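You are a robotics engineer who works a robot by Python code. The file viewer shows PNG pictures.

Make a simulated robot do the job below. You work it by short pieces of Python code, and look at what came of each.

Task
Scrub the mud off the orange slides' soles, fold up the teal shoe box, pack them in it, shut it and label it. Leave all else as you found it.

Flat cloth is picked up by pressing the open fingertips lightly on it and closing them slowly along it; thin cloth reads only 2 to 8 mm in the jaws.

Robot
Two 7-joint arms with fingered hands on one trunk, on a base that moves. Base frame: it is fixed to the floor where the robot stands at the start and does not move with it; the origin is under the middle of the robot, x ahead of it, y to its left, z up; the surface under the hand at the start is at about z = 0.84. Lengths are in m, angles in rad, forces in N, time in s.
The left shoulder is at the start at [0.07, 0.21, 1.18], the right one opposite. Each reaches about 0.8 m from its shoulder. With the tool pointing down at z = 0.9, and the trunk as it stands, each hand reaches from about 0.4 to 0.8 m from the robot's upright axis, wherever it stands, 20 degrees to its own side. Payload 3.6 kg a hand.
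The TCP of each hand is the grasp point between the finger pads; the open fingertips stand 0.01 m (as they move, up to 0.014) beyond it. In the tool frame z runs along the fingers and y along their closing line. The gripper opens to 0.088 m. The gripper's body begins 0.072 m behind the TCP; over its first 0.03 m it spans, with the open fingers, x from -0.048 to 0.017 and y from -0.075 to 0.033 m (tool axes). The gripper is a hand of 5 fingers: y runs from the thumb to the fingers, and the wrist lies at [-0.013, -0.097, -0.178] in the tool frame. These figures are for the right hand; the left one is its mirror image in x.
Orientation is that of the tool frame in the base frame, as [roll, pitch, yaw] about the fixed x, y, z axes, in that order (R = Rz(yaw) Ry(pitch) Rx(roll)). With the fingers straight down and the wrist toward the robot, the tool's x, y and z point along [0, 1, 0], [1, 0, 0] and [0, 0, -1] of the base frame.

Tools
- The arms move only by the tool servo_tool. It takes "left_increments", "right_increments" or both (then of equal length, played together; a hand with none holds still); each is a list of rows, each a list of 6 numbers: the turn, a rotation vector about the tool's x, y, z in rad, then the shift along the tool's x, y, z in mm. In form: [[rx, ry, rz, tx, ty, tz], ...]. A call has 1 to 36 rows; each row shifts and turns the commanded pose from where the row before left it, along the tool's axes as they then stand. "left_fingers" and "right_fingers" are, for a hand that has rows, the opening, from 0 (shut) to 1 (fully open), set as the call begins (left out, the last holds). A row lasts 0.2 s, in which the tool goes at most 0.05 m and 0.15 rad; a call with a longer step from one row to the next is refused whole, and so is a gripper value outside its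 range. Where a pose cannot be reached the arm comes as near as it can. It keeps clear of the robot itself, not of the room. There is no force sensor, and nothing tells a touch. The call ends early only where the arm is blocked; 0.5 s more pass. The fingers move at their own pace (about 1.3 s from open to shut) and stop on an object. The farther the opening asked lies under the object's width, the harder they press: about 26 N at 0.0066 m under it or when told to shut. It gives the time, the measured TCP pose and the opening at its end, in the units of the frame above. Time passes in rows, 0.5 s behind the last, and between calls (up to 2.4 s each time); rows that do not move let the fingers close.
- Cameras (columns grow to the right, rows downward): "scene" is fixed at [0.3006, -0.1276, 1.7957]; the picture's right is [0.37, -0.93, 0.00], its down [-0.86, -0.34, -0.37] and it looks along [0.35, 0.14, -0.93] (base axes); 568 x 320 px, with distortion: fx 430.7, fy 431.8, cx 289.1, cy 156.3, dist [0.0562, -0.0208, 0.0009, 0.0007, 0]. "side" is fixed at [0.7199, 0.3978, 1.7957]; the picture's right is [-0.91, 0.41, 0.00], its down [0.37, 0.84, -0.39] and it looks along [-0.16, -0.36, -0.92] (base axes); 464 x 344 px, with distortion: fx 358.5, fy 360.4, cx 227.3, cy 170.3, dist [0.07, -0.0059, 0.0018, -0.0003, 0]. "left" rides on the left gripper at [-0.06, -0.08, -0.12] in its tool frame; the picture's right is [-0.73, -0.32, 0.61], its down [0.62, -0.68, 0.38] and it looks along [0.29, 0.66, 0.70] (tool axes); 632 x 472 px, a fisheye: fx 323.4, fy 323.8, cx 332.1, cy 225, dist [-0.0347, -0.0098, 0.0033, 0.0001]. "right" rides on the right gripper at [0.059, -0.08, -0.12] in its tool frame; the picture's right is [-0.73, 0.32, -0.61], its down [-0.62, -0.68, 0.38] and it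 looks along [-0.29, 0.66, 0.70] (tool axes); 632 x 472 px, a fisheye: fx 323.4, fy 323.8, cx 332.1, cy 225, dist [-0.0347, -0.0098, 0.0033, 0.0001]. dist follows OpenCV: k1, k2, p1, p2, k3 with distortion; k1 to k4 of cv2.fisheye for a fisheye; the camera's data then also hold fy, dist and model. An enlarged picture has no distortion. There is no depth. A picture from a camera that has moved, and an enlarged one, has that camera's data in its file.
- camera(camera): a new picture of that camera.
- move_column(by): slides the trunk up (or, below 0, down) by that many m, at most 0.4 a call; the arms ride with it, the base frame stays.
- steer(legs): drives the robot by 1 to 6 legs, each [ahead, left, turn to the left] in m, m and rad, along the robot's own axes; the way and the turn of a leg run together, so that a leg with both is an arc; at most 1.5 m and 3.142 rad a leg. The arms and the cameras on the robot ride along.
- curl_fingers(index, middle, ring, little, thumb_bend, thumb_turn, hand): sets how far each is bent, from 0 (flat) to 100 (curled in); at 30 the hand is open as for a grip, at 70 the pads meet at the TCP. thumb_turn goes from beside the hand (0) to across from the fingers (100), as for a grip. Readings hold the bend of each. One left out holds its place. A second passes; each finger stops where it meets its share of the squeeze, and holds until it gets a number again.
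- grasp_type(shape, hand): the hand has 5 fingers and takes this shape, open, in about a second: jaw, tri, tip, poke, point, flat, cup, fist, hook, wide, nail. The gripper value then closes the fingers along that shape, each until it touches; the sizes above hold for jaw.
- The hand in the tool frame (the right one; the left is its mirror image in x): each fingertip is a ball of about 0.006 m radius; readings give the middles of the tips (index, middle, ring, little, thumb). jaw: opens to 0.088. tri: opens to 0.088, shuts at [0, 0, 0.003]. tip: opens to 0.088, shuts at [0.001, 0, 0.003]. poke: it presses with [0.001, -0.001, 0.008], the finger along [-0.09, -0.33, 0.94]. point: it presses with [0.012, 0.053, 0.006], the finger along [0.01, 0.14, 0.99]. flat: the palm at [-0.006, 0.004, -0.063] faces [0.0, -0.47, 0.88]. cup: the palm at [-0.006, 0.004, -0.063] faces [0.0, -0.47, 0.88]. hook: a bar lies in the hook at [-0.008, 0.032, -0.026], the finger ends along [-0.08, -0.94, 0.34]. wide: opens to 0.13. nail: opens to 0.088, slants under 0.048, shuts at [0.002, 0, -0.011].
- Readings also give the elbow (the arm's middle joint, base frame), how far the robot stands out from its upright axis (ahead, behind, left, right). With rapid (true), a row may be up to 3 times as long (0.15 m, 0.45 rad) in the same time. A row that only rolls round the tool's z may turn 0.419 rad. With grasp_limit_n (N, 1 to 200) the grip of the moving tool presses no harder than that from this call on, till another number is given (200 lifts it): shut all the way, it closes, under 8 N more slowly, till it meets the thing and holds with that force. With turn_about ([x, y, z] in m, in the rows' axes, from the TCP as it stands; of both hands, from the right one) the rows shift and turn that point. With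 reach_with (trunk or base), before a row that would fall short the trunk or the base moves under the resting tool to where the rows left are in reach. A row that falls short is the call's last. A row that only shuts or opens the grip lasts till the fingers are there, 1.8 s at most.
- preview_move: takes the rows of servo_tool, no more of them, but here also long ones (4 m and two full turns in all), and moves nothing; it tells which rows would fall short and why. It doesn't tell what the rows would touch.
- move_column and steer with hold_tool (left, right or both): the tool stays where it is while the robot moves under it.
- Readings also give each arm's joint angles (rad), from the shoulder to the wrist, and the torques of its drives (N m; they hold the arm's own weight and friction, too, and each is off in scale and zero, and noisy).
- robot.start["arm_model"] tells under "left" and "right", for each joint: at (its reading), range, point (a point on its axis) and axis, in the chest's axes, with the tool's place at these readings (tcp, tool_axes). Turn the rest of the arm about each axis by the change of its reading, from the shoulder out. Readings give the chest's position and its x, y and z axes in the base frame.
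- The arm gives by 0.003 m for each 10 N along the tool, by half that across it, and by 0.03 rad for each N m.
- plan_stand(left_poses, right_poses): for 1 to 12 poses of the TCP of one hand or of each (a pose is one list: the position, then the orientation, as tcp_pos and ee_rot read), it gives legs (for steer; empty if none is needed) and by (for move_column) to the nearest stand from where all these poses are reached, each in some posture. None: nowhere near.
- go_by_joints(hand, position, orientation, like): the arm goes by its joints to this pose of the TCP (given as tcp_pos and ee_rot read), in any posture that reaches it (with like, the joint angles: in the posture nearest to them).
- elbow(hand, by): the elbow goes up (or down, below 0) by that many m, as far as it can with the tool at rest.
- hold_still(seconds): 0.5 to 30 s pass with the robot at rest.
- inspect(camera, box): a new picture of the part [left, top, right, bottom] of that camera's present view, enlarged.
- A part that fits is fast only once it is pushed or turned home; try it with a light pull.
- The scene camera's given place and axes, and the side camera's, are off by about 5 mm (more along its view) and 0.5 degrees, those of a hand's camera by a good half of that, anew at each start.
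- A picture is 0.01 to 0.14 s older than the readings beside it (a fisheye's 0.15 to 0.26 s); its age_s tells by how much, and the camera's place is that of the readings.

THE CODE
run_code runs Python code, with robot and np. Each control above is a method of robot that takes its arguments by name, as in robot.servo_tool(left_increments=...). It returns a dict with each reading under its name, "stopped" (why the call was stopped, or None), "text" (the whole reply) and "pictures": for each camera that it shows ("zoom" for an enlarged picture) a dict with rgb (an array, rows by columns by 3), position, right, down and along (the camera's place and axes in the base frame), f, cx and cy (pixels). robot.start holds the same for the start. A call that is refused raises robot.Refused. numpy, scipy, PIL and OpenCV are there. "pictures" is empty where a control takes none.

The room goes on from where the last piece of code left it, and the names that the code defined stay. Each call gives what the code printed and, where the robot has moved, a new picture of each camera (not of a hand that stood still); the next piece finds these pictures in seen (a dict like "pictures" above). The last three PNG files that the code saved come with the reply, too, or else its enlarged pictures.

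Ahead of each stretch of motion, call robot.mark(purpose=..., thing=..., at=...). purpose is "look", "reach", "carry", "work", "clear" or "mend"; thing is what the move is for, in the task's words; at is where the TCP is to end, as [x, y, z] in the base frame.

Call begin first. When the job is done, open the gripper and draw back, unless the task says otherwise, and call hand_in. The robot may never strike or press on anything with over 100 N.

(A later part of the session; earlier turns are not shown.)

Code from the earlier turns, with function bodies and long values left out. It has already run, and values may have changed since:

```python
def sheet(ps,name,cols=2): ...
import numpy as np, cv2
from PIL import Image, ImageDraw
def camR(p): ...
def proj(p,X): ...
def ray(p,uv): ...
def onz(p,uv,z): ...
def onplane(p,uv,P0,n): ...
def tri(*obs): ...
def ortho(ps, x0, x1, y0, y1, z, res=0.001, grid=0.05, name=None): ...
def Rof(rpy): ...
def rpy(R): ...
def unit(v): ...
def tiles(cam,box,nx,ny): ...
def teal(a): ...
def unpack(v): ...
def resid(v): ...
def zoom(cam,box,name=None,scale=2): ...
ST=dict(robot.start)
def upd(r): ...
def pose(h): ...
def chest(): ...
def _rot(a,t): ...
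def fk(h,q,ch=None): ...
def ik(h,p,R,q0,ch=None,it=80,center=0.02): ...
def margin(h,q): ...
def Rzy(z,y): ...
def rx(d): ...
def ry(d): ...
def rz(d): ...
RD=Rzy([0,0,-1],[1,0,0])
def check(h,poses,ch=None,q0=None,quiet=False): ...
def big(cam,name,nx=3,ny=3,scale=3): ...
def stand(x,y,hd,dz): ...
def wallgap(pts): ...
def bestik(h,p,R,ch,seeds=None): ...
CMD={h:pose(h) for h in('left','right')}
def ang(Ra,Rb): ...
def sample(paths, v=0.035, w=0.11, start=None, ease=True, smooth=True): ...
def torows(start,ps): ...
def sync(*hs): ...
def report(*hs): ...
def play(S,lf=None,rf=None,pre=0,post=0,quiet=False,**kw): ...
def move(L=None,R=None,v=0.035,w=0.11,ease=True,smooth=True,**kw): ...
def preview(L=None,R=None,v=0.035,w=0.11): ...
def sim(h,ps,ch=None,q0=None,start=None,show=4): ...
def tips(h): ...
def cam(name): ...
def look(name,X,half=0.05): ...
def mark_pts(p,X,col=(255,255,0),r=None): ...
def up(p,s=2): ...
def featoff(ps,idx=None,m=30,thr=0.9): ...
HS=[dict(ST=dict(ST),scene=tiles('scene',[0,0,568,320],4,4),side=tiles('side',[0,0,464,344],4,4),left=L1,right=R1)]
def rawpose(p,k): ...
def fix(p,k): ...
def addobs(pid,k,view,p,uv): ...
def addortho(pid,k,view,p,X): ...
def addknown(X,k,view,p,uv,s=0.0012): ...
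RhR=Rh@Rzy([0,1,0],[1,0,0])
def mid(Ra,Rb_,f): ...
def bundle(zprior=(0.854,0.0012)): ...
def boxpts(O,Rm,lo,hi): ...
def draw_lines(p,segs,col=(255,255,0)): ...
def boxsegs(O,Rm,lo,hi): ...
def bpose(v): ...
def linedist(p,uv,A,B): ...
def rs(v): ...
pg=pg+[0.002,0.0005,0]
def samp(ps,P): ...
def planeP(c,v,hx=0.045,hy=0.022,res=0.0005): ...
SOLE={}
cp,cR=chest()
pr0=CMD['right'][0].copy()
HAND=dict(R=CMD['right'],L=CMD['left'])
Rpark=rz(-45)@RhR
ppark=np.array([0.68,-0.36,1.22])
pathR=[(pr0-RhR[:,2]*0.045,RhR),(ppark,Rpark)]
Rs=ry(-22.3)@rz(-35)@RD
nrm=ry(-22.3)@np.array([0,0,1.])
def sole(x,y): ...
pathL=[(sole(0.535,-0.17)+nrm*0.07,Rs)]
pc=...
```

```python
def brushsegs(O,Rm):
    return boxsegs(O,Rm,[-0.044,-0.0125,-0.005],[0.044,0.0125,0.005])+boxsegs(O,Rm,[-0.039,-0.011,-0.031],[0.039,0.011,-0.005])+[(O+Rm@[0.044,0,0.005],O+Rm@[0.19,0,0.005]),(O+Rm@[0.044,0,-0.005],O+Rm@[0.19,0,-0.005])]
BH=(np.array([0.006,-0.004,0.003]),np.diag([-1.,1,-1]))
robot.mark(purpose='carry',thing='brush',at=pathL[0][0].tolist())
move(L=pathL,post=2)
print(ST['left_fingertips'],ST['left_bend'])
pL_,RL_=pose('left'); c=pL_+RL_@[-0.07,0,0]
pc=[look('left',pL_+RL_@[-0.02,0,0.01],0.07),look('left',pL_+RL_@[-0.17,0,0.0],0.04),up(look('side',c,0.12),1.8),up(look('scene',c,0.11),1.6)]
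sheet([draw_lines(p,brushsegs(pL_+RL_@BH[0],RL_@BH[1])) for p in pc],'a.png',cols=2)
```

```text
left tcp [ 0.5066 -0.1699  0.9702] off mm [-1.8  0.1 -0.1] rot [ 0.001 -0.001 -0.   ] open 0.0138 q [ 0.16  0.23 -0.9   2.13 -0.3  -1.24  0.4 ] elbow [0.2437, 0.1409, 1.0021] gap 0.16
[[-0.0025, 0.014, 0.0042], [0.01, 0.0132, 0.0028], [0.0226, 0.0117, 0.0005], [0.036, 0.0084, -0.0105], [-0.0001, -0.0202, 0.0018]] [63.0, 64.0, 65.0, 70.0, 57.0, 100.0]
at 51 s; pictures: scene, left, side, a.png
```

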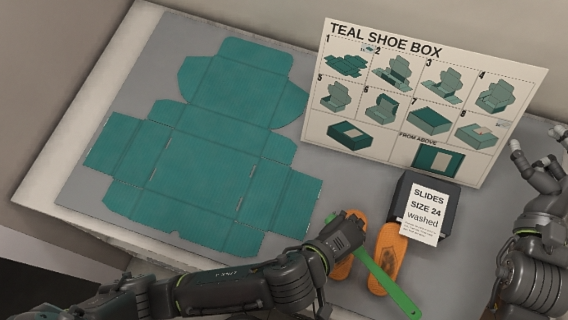

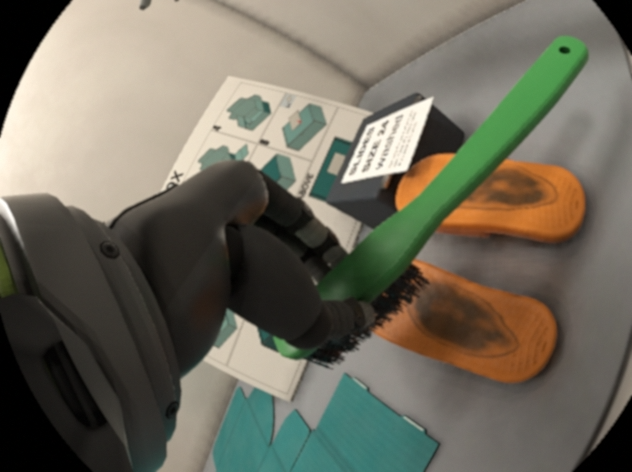

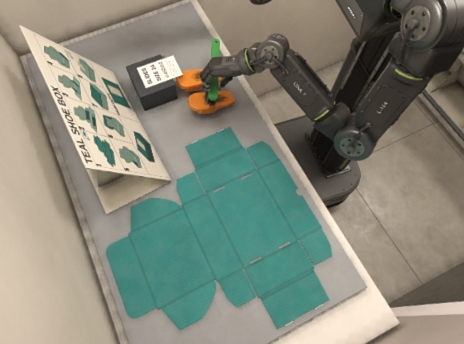

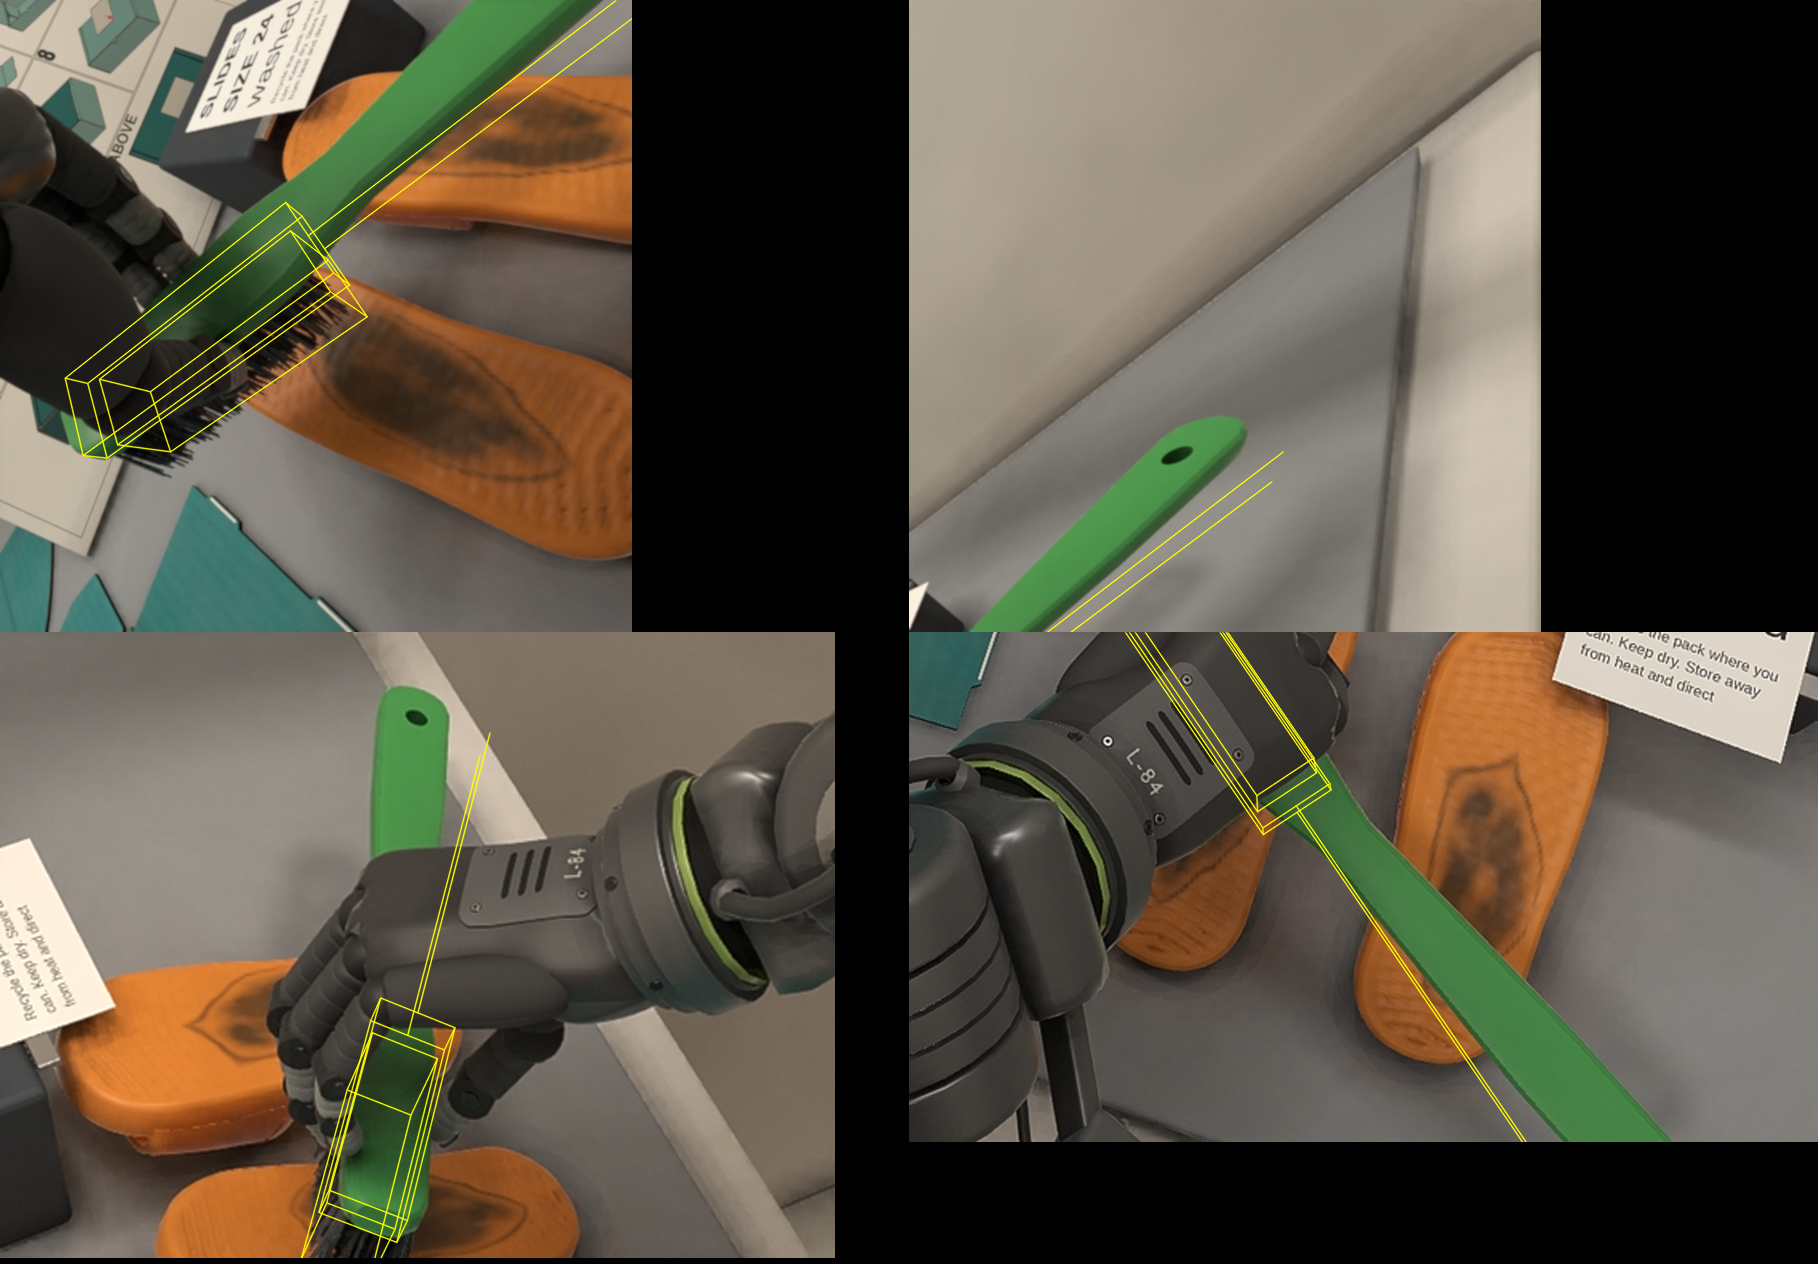

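```python
Hh,e=tri((pc[1],(1177-909,455)),(pc[2],(416,717-632))); print(Hh,e,RL_.T@(Hh-pL_))
hl=RL_.T@(Hh-pL_); ax=unit(hl-np.array([0.004,-0.003,-0.002])); print(ax)
```

```text
[ 0.4277 -0.3285  0.9385] [0.0006 0.0006] [-0.1787  0.0214 -0.0008]
[-0.9912  0.1323  0.0063]
at 51 s; pictures: none, as the robot has not moved
```

```python
OFFL=np.array([-0.0018,0.0001,-0.0001])
def bp(x,y,h): return (sole(x,y)+nrm*h-Rs@np.array([0.005,-0.003,0.034])-OFFL,Rs)
def defl(h='left'): return np.round((pose(h)[0]-CMD[h][0]-OFFL)@nrm*1e3,1)
robot.mark(purpose='work',thing="orange slides' soles",at=bp(0.452,-0.177,0)[0].tolist())
print(ST['left_joint torques'])
move(L=[bp(0.53,-0.177,0.008),bp(0.525,-0.177,-0.002)],v=[0.02,0.005]); print(defl(),ST['left_joint torques'],ST['left_bend'])
def viewS(y=-0.177):
    pc=[look('left',sole(0.5,y),0.06),up(look('side',sole(0.505,y),0.07),1.8)]; sheet(pc,'a.png')
viewS()
```

```text
[4.61, -2.69, 1.5, 5.38, -0.4, 0.68, -0.04]
left tcp [ 0.512  -0.1829  0.9317] off mm [-2.3  0.   0.8] rot [-0.001 -0.002 -0.001] open 0.0142 q [ 0.15  0.22 -0.93  1.99 -0.36 -1.12  0.46] elbow [0.2431, 0.1365, 1.0023] gap 0.13
1.0 [3.85, -2.5, 1.05, 4.72, -0.34, 0.5, -0.03] [63.0, 64.0, 64.0, 70.0, 60.0, 100.0]
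at 53 s; pictures: scene, left, side, a.png
```

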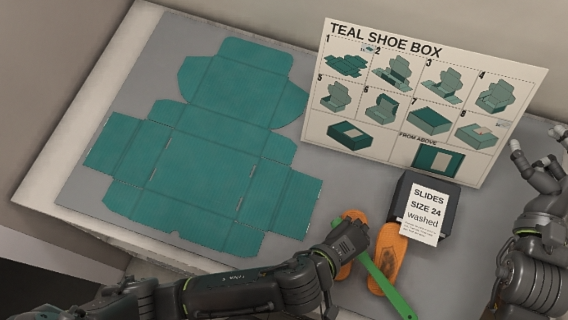

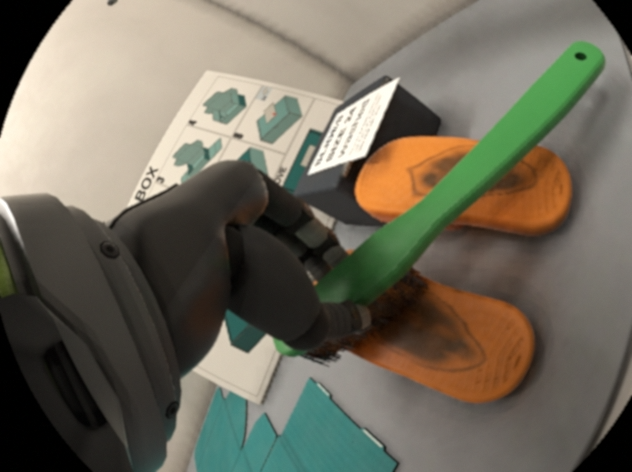

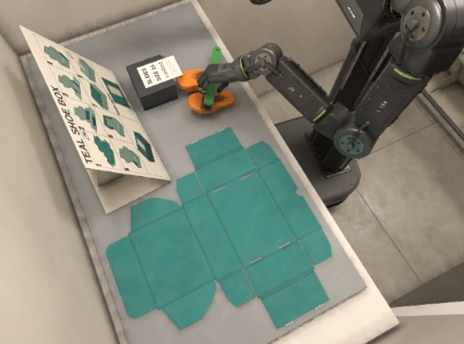

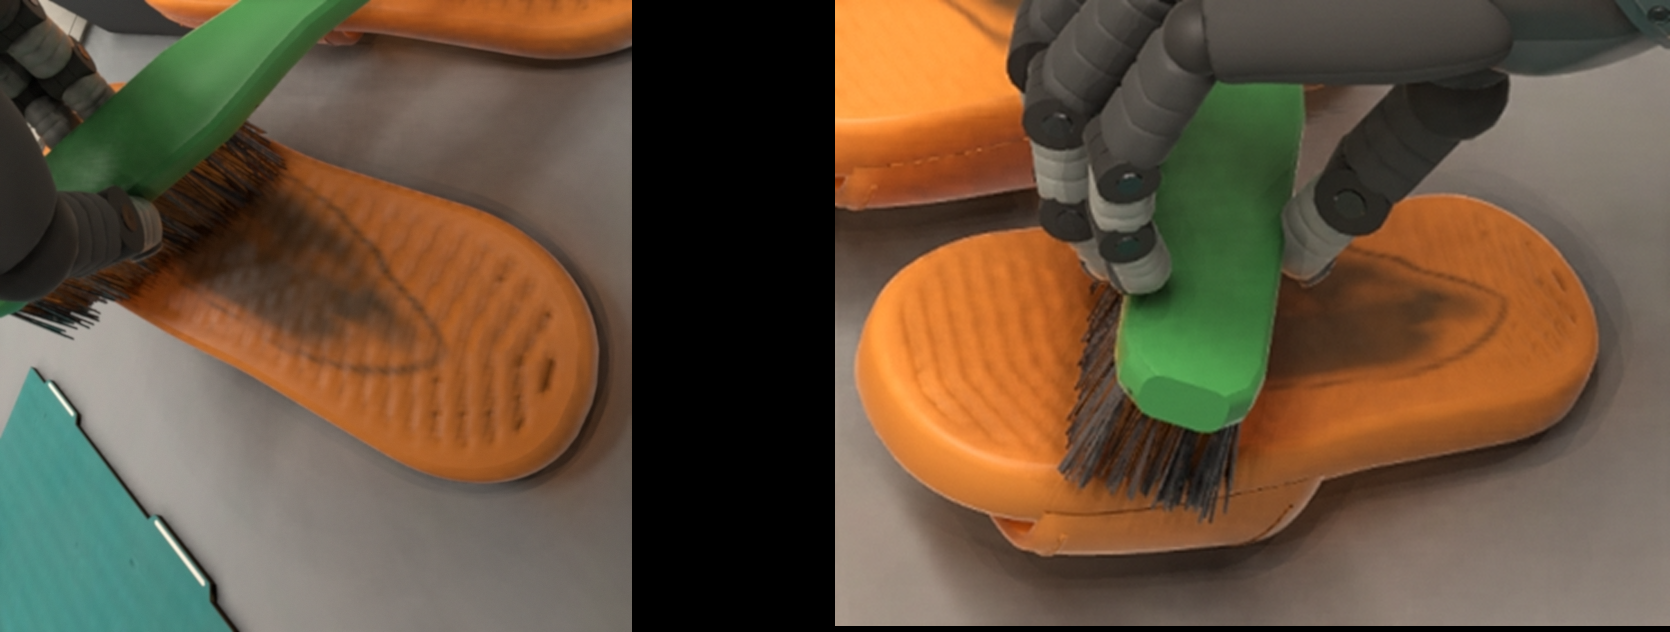

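```python
S={'left':[bp(0.52,-0.177,-0.004),bp(0.50,-0.177,-0.004),bp(0.48,-0.177,-0.004),bp(0.462,-0.177,-0.004),bp(0.452,-0.177,-0.004)]}
play(S); print(defl(),ST['left_joint torques'],ST['left_bend'])
viewS()
```

```text
left tcp [ 0.4394 -0.1848  0.9019] off mm [-2.6 -1.9  2.7] rot [-0.003 -0.008 -0.002] open 0.0146 q [-0.04  0.24 -1.01  2.04 -0.59 -1.08  0.55] elbow [0.1837, 0.143, 0.994] gap 0.13
2.9 [-1.07, -1.21, -0.76, 2.69, 0.51, -0.3, -0.06] [63.0, 64.0, 64.0, 70.0, 60.0, 100.0]
at 54 s; pictures: scene, left, side, a.png
```

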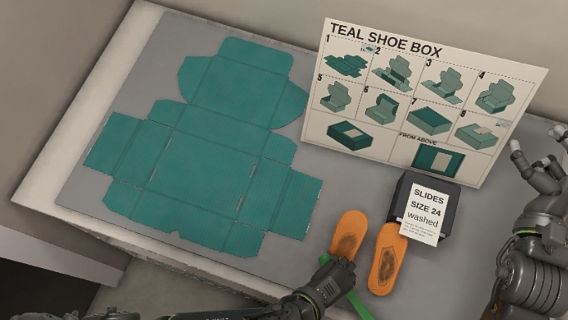

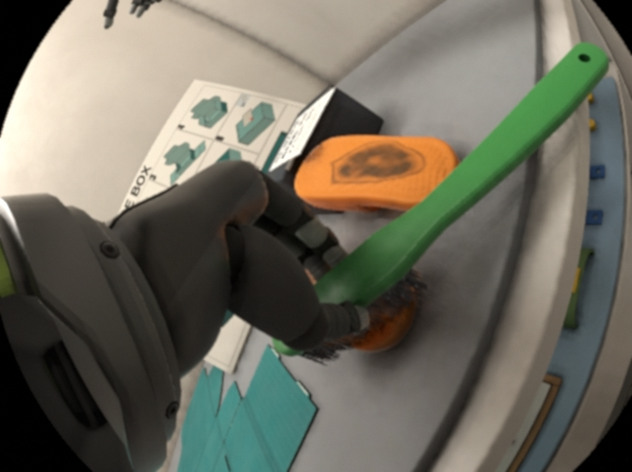

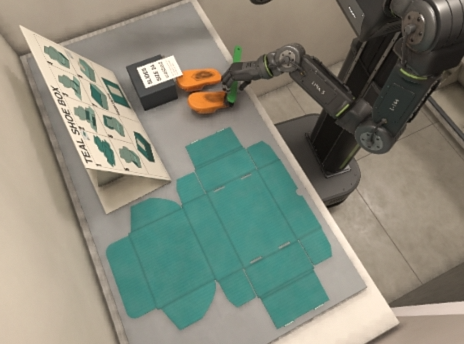

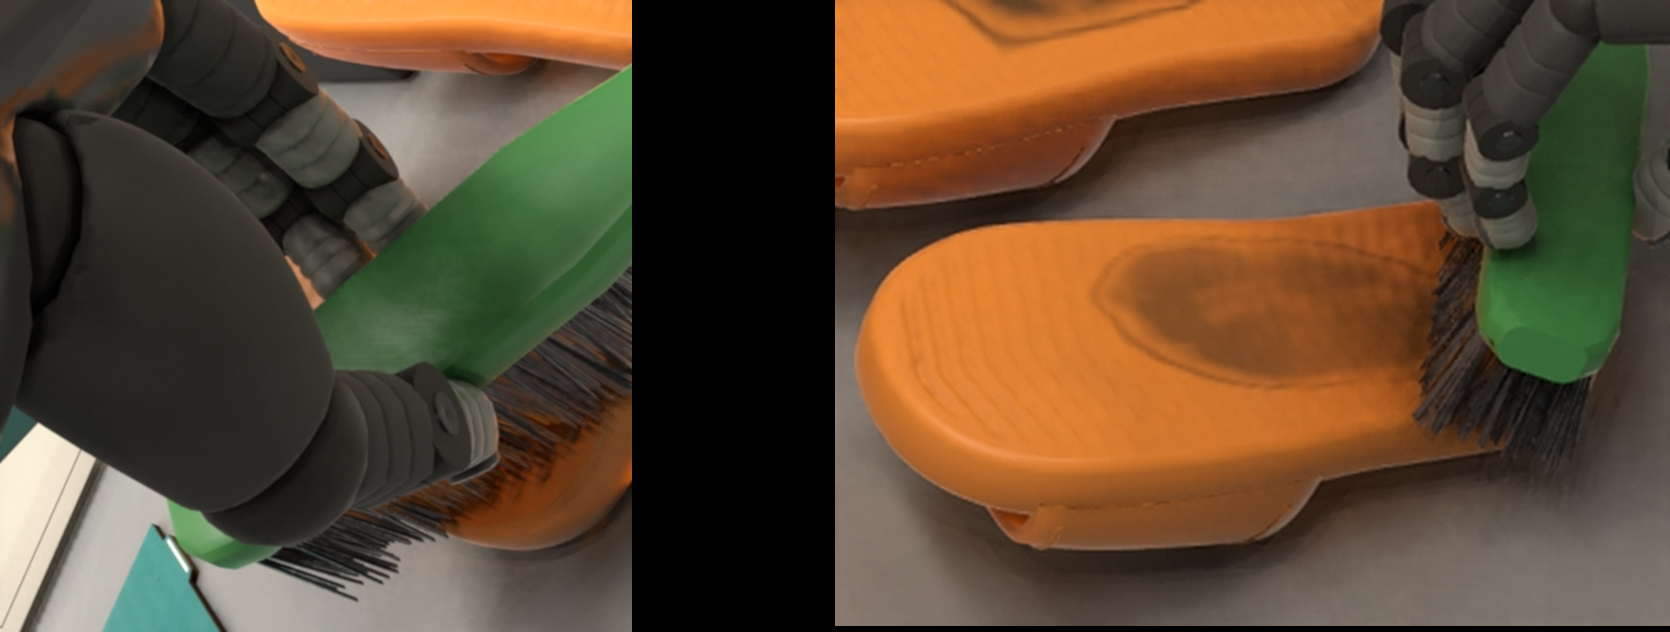

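```python
def soleview(nm,ps):
    c,v=SOLE[nm]; return np.nan_to_num(samp(ps,planeP((c[0]+0.012,c[1]),v+[0.012*v[1],0,0],0.085,0.045,0.0004))).astype(np.uint8)
def soles(name='a.png'):
    a=look('scene',[0.51,-0.22,0.89],0.11); b=look('side',[0.51,-0.22,0.89],0.10)
    rows=[np.hstack([soleview(nm,s) for nm in'AB' for s in ss]) for ss in((HS[0]['scene'],HS[0]['side']),(a,b))]
    Image.fromarray(np.vstack(rows)).save(name); return a,b
def stroke(y,x0=0.538,x1=0.452,d=-0.004,d1=None):
    d1=d if d1 is None else d1
    xs=np.linspace(x0-0.012,x1,4)
    return [bp(x1+0.012,y,0.008),bp((x0+x1)/2+0.012,y,0.011),bp(x0+0.003,y,0.007),bp(x0,y,-0.001)]+[bp(x,y,dd) for x,dd in zip(xs,np.linspace(d,d1,4))]
rows=[]
for i in range(4): rows+=stroke(-0.178)
print(max(np.linalg.norm(a[0]-b[0]) for a,b in zip(rows,rows[1:])))
play({'left':rows}); print(defl(),ST['left_joint torques'],ST['left_bend'],ST['left_fingertips'])
soles();
```

```text
0.04657022541122565
left tcp [ 0.4406 -0.1862  0.9034] off mm [-1.4 -2.3  4.2] rot [-0.004 -0.009 -0.004] open 0.0137 q [-0.06  0.22 -0.99  2.04 -0.59 -1.06  0.52] elbow [0.1768, 0.1395, 0.9964] gap 0.13
3.9 [-1.94, -0.82, -1.06, 1.91, 0.48, -0.6, -0.11] [62.0, 63.0, 65.0, 70.0, 58.0, 100.0] [[-0.0042, 0.014, 0.0039], [0.01, 0.0132, 0.0028], [0.024, 0.0123, 0.0001], [0.036, 0.0084, -0.0105], [-0.0004, -0.0194, 0.0035]]
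at 61 s; pictures: scene, side, a.png
```

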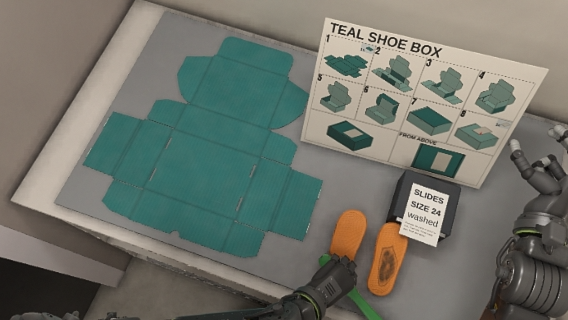

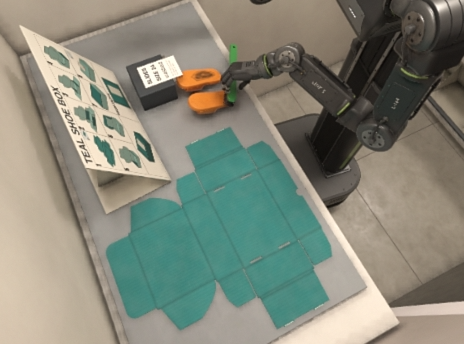

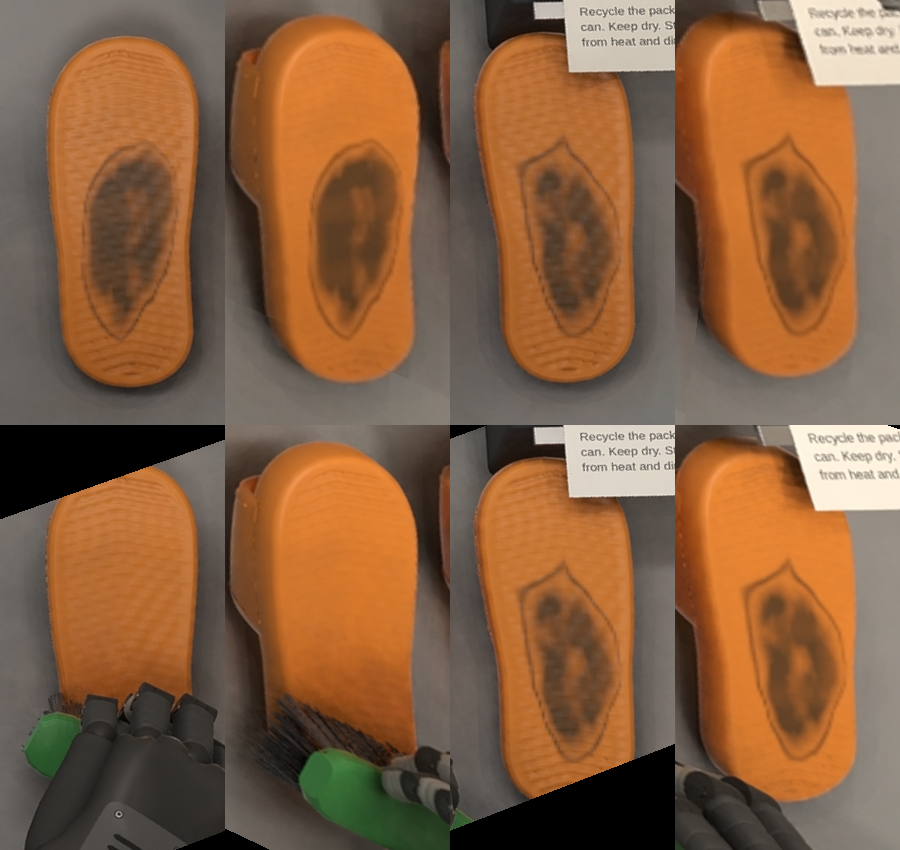

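```python
robot.mark(purpose='work',thing="orange slides' soles",at=bp(0.455,-0.268,0)[0].tolist())
rows=[bp(0.458,-0.182,0.012),bp(0.48,-0.21,0.018),bp(0.51,-0.24,0.016)]+stroke(-0.268,x0=0.541,x1=0.454)[2:]
for i in range(3): rows+=stroke(-0.268,x0=0.541,x1=0.454,d=-0.004,d1=-0.003)
print(len(rows),max(np.linalg.norm(a[0]-b[0]) for a,b in zip(rows,rows[1:])))
play({'left':rows}); print(defl(),ST['left_joint torques'],ST['left_bend'])
soles();
```

```text
33 0.047109509224013364
left tcp [ 0.4427 -0.2765  0.901 ] off mm [-1.  -2.6  0.1] rot [-0.002 -0.005 -0.   ] open 0.0131 q [ 0.16  0.02 -1.19  1.77 -0.62 -1.18  0.7 ] elbow [0.2342, 0.0727, 0.9964] gap 0.13
-0.1 [1.53, -5.1, -0.13, 3.82, 0.02, -0.04, -0.1] [63.0, 63.0, 64.0, 70.0, 57.0, 100.0]
at 68 s; pictures: scene, left, side, a.png
```

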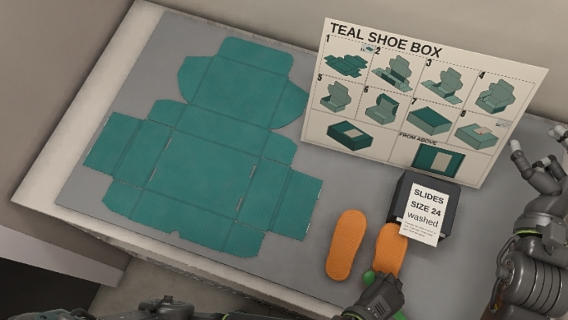

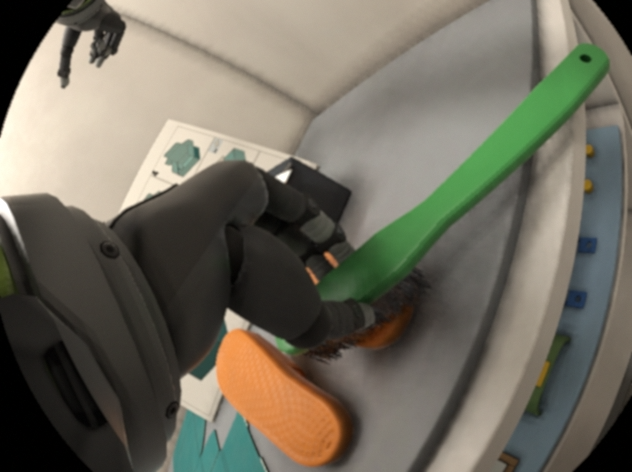

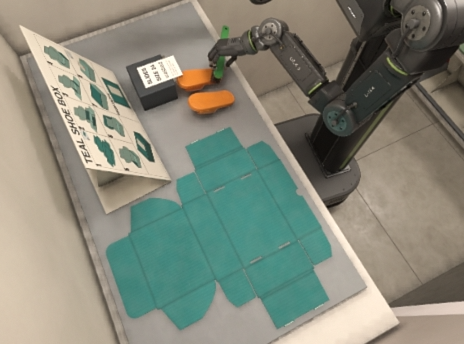

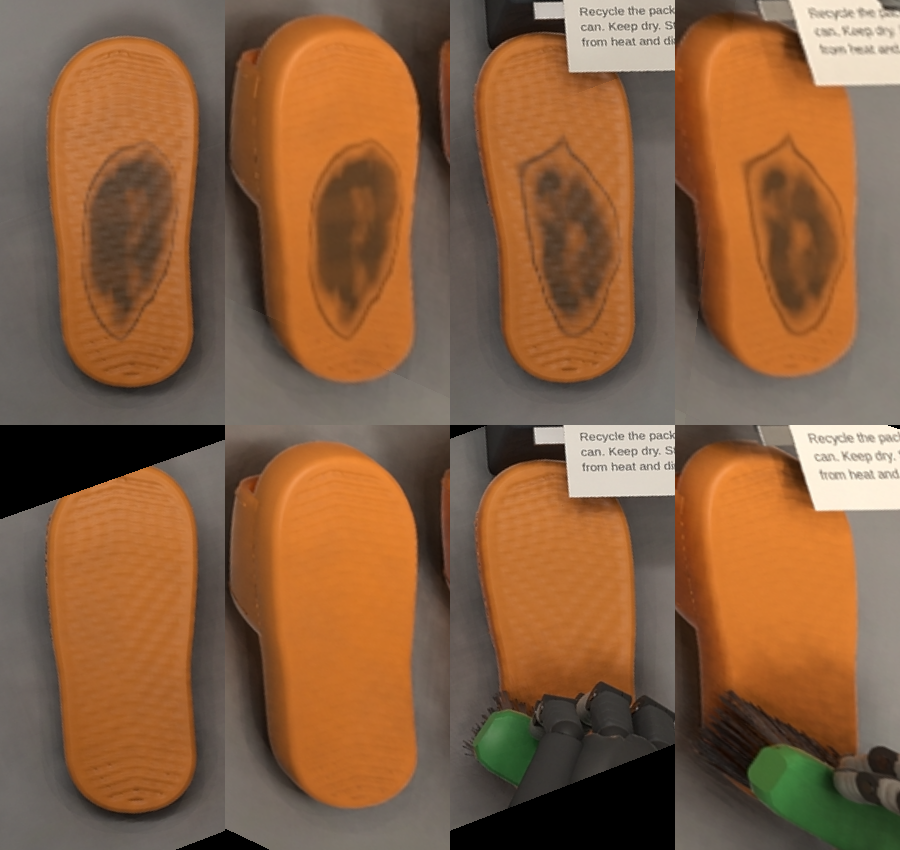

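```python
rows=[]
for i in range(2): rows+=stroke(-0.267,x0=0.535,x1=0.453,d=-0.0045,d1=-0.005)
rows+=[bp(0.452,-0.264,0.008),bp(0.46,-0.245,0.03),bp(0.47,-0.21,0.05),bp(0.48,-0.17,0.065),bp(0.485,-0.15,0.07)]
play({'left':rows},post=1); print(ST['left_bend'])
a,b=soles(); sheet([look('left',sole(0.5,-0.267),0.07),up(look('side',sole(0.5,-0.267),0.07),1.8)],'b.png')
```

```text
left tcp [ 0.4442 -0.1572  0.9801] off mm [-2.8 -1.3 -1.1] rot [-0.001 -0.    -0.003] open 0.0136 q [-0.    0.25 -0.95  2.31 -0.44 -1.3   0.37] elbow [0.1938, 0.1486, 0.9955] gap 0.21
[63.0, 64.0, 66.0, 70.0, 57.0, 100.0]
at 73 s; pictures: scene, left, side, a.png, b.png
```

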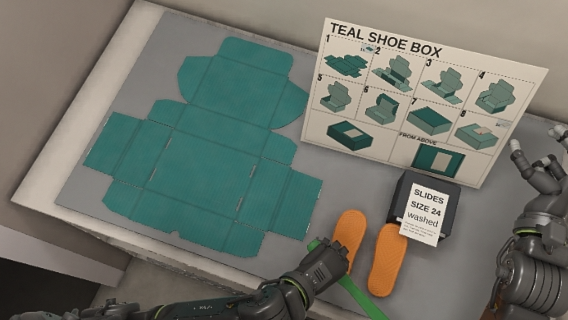

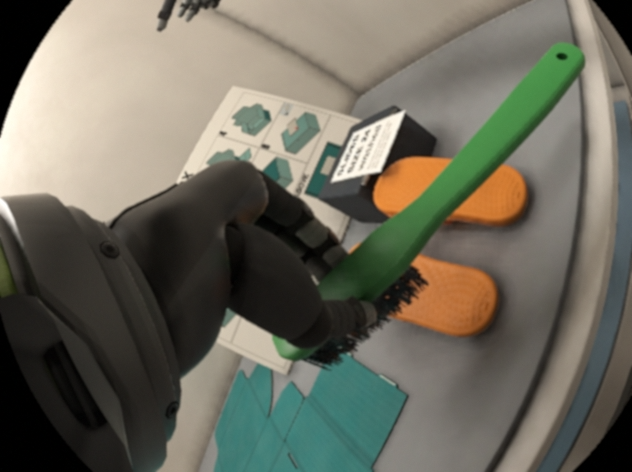

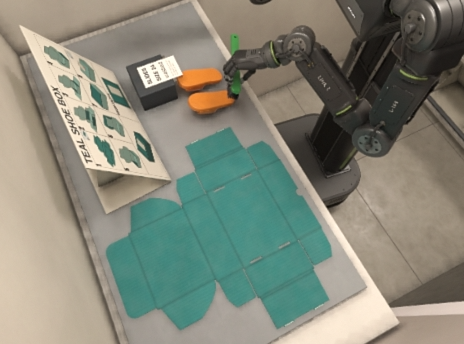

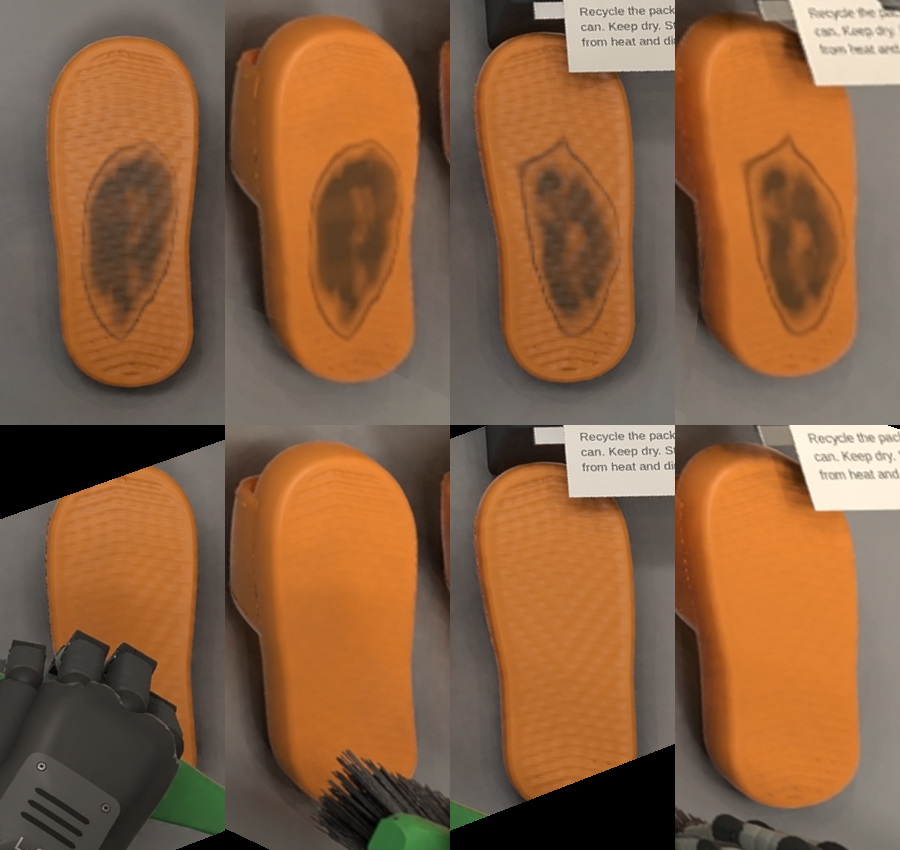

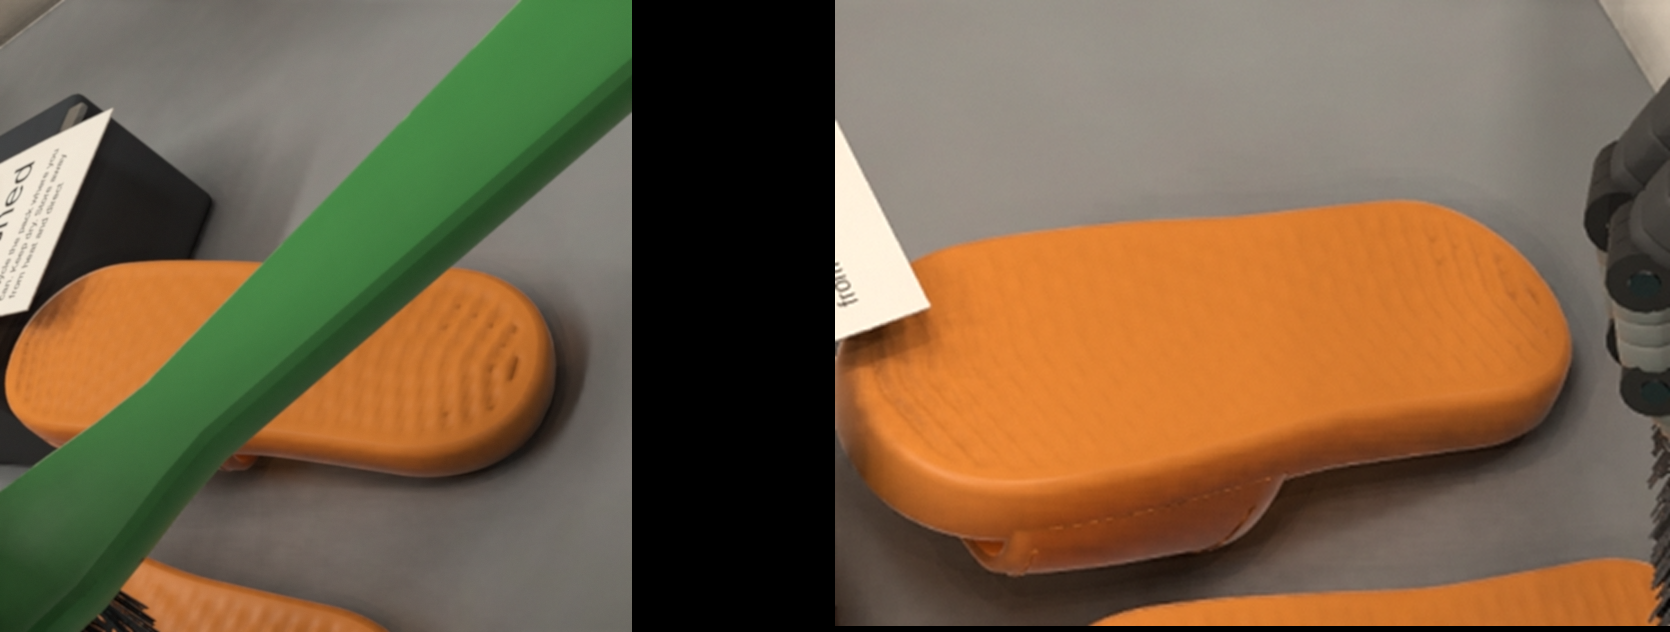

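```python
pgL,RgL_=HAND['L']
RgL2=RgL_@rz(5)   # take out part of the brush's yaw in the hand
Rnow=CMD['left'][1]
pL=[([0.54,-0.09,1.04],mid(Rnow,RgL2,0.5)),(pgL,RgL2)]
pR=[([0.67,-0.34,1.21],mid(Rpark,RhR,0.1)),(HAND['R'][0]-RhR[:,2]*0.06,RhR)]
preview(L=pL,R=pR)
robot.mark(purpose='carry',thing='brush',at=pgL.tolist())
move(L=pL,R=pR,post=2)
a=look('scene',[0.5,-0.22,0.89],0.13); b=look('side',[0.51,-0.22,0.89],0.10)
v=np.hstack([soleview(nm,s) for nm in'AB' for s in (a,b)])
enh=np.clip((v[...,0].astype(float)-150)*3,0,255).astype(np.uint8)
Image.fromarray(np.vstack([v,np.dstack([enh]*3)])).save('a.png')
X=pgL+[0,0,0.08]; allt=np.vstack([tips('left'),tips('right')])
pc=[look('left',X,0.07),look('right',X,0.07),up(look('side',X+[0,0,0.02],0.08),1.8),up(look('scene',X+[0,0,0.02],0.08),1.6)]
sheet([mark_pts(p,allt) for p in pc],'b.png',cols=2)
```

```text
18 rows; every row is in reach
left tcp [ 0.5998 -0.0439  1.0518] off mm [-3.2 -0.4 -0.3] rot [ 0.003 -0.006 -0.003] open 0.0134 q [ 0.04  0.4  -0.15  1.71  1.98 -0.67  0.02] elbow [0.2264, 0.2081, 1.0197] gap 0.09
right tcp [ 0.5915 -0.1092  1.1321] off mm [-2.2  0.5  2.1] rot [0.002 0.001 0.001] open 0.0517 q [ 0.36  0.4  -0.62  1.93 -2.15  0.4  -1.96] elbow [0.2459, -0.4383, 1.036] gap 0.14
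at 78 s; pictures: scene, right, left, side, a.png, b.png
```

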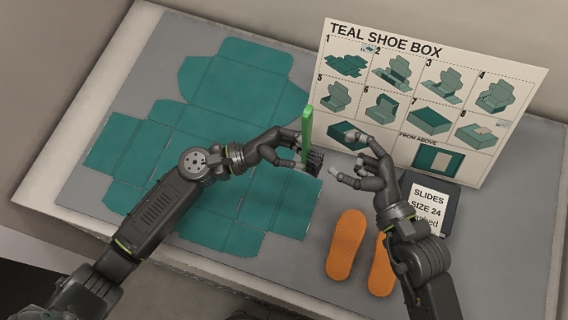

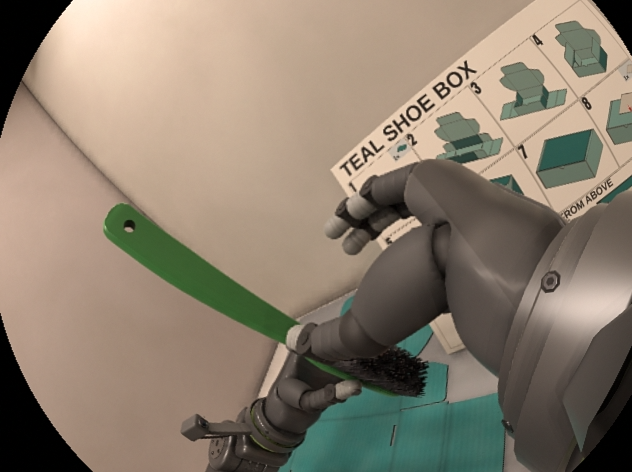

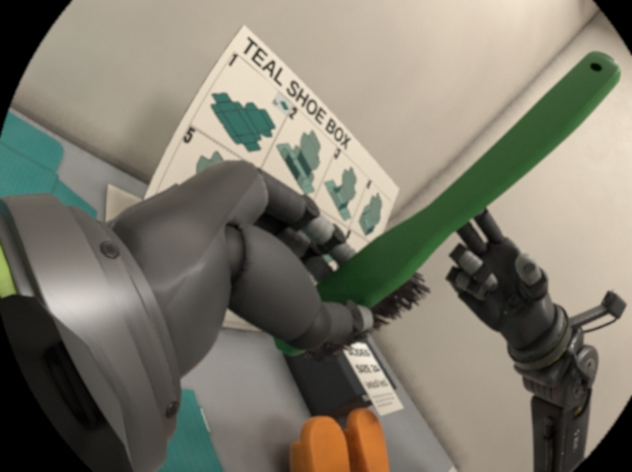

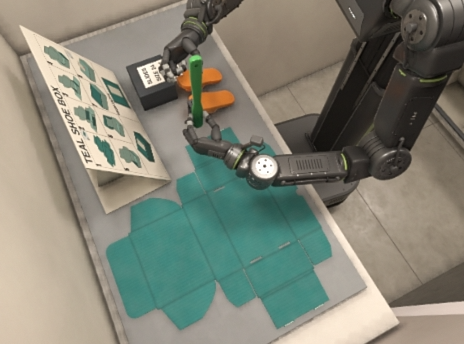

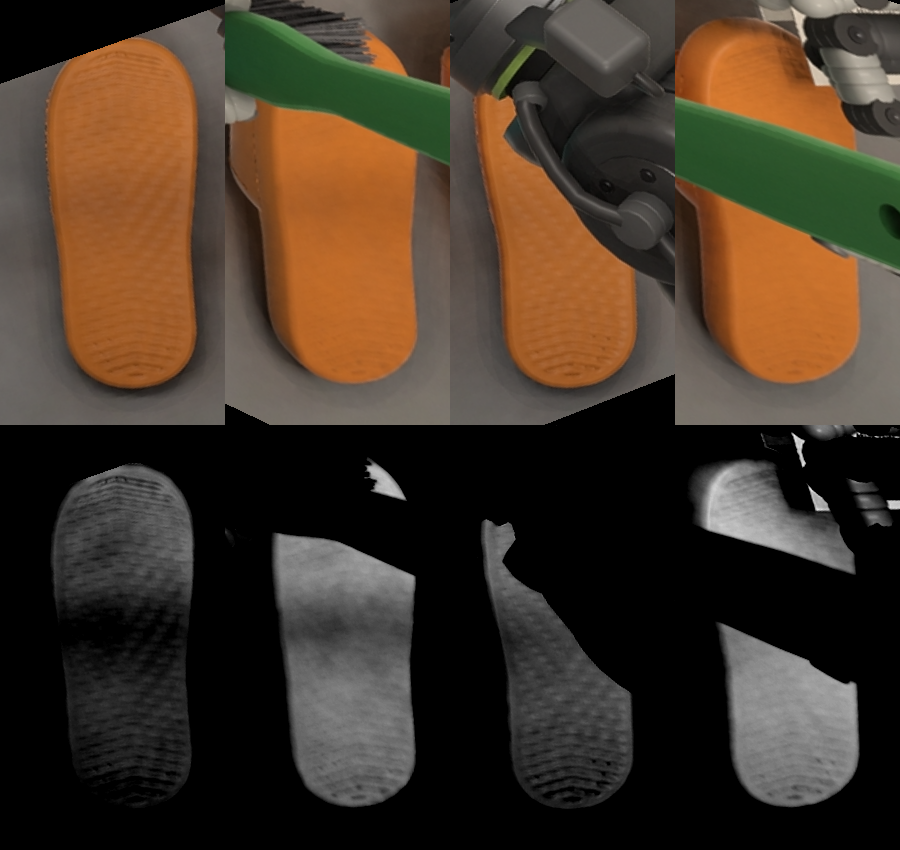

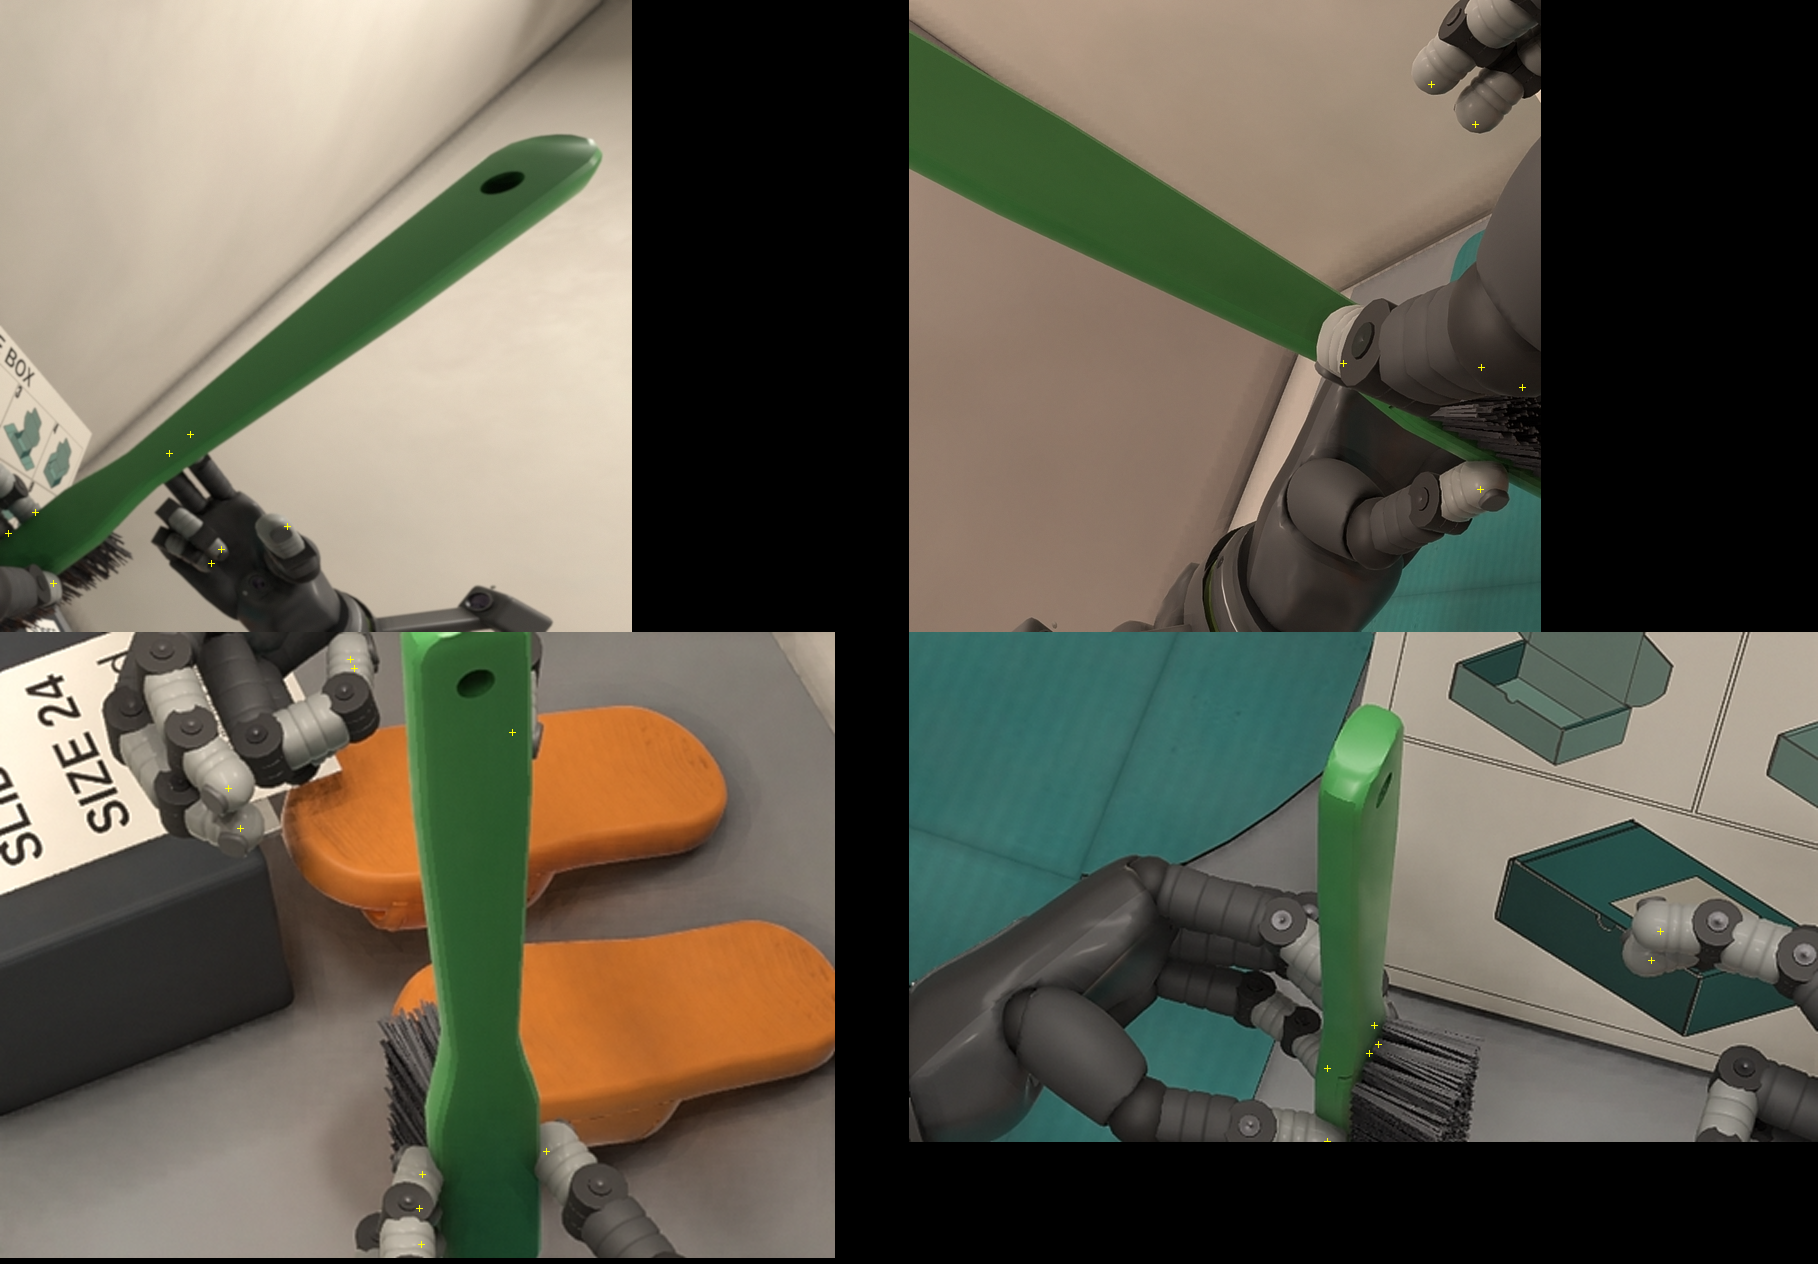

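```python
Hb,e=tri((pc[0],(502,182)),(pc[2],(475,684-632))); print(Hb,e)
Hf=tri((pc[3],(1385-909,790-632)),(fix(seen['right'],'right'),(129.5,226))); print(Hf)
tl=tips('left'); hc=(tl[4]+0.6*tl[0]+0.4*tl[1])/2; print(hc)
```

```text
[ 0.5846 -0.0411  1.2325] [0.0003 0.0003]
(array([ 0.5852, -0.048 ,  1.2349]), array([0.0015, 0.0015]))
[ 0.5958 -0.047   1.0509]
at 78 s; pictures: none, as the robot has not moved
```

```python
zr=unit([0.04,0.999,-0.005]); xr=unit([-0.04,0.007,0.999]); RgR=Rzy(zr,np.cross(zr,xr))
pgr=np.array([0.5925,-0.0465,1.127])-zr*0.004-np.array([-0.002,0.0005,0.002])
robot.mark(purpose='reach',thing='brush',at=pgr.tolist())
move(R=[(pgr,RgR)],v=0.02,post=1)
X=pgr; allt=np.vstack([tips('left'),tips('right')])
pc=[look('left',X,0.05),look('right',X,0.05),up(look('side',X,0.05),1.8),up(look('scene',X,0.05),1.6)]
sheet([mark_pts(p,allt) for p in pc],'b.png',cols=2)
```

```text
right tcp [ 0.5929 -0.0514  1.1271] off mm [-1.4 -0.4  2.1] rot [-0.003 -0.002  0.   ] open 0.0517 q [ 0.42  0.29 -0.74  1.83 -2.17  0.36 -2.03] elbow [0.2695, -0.4037, 1.0373] gap 0.13
at 80 s; pictures: scene, right, side, b.png
```

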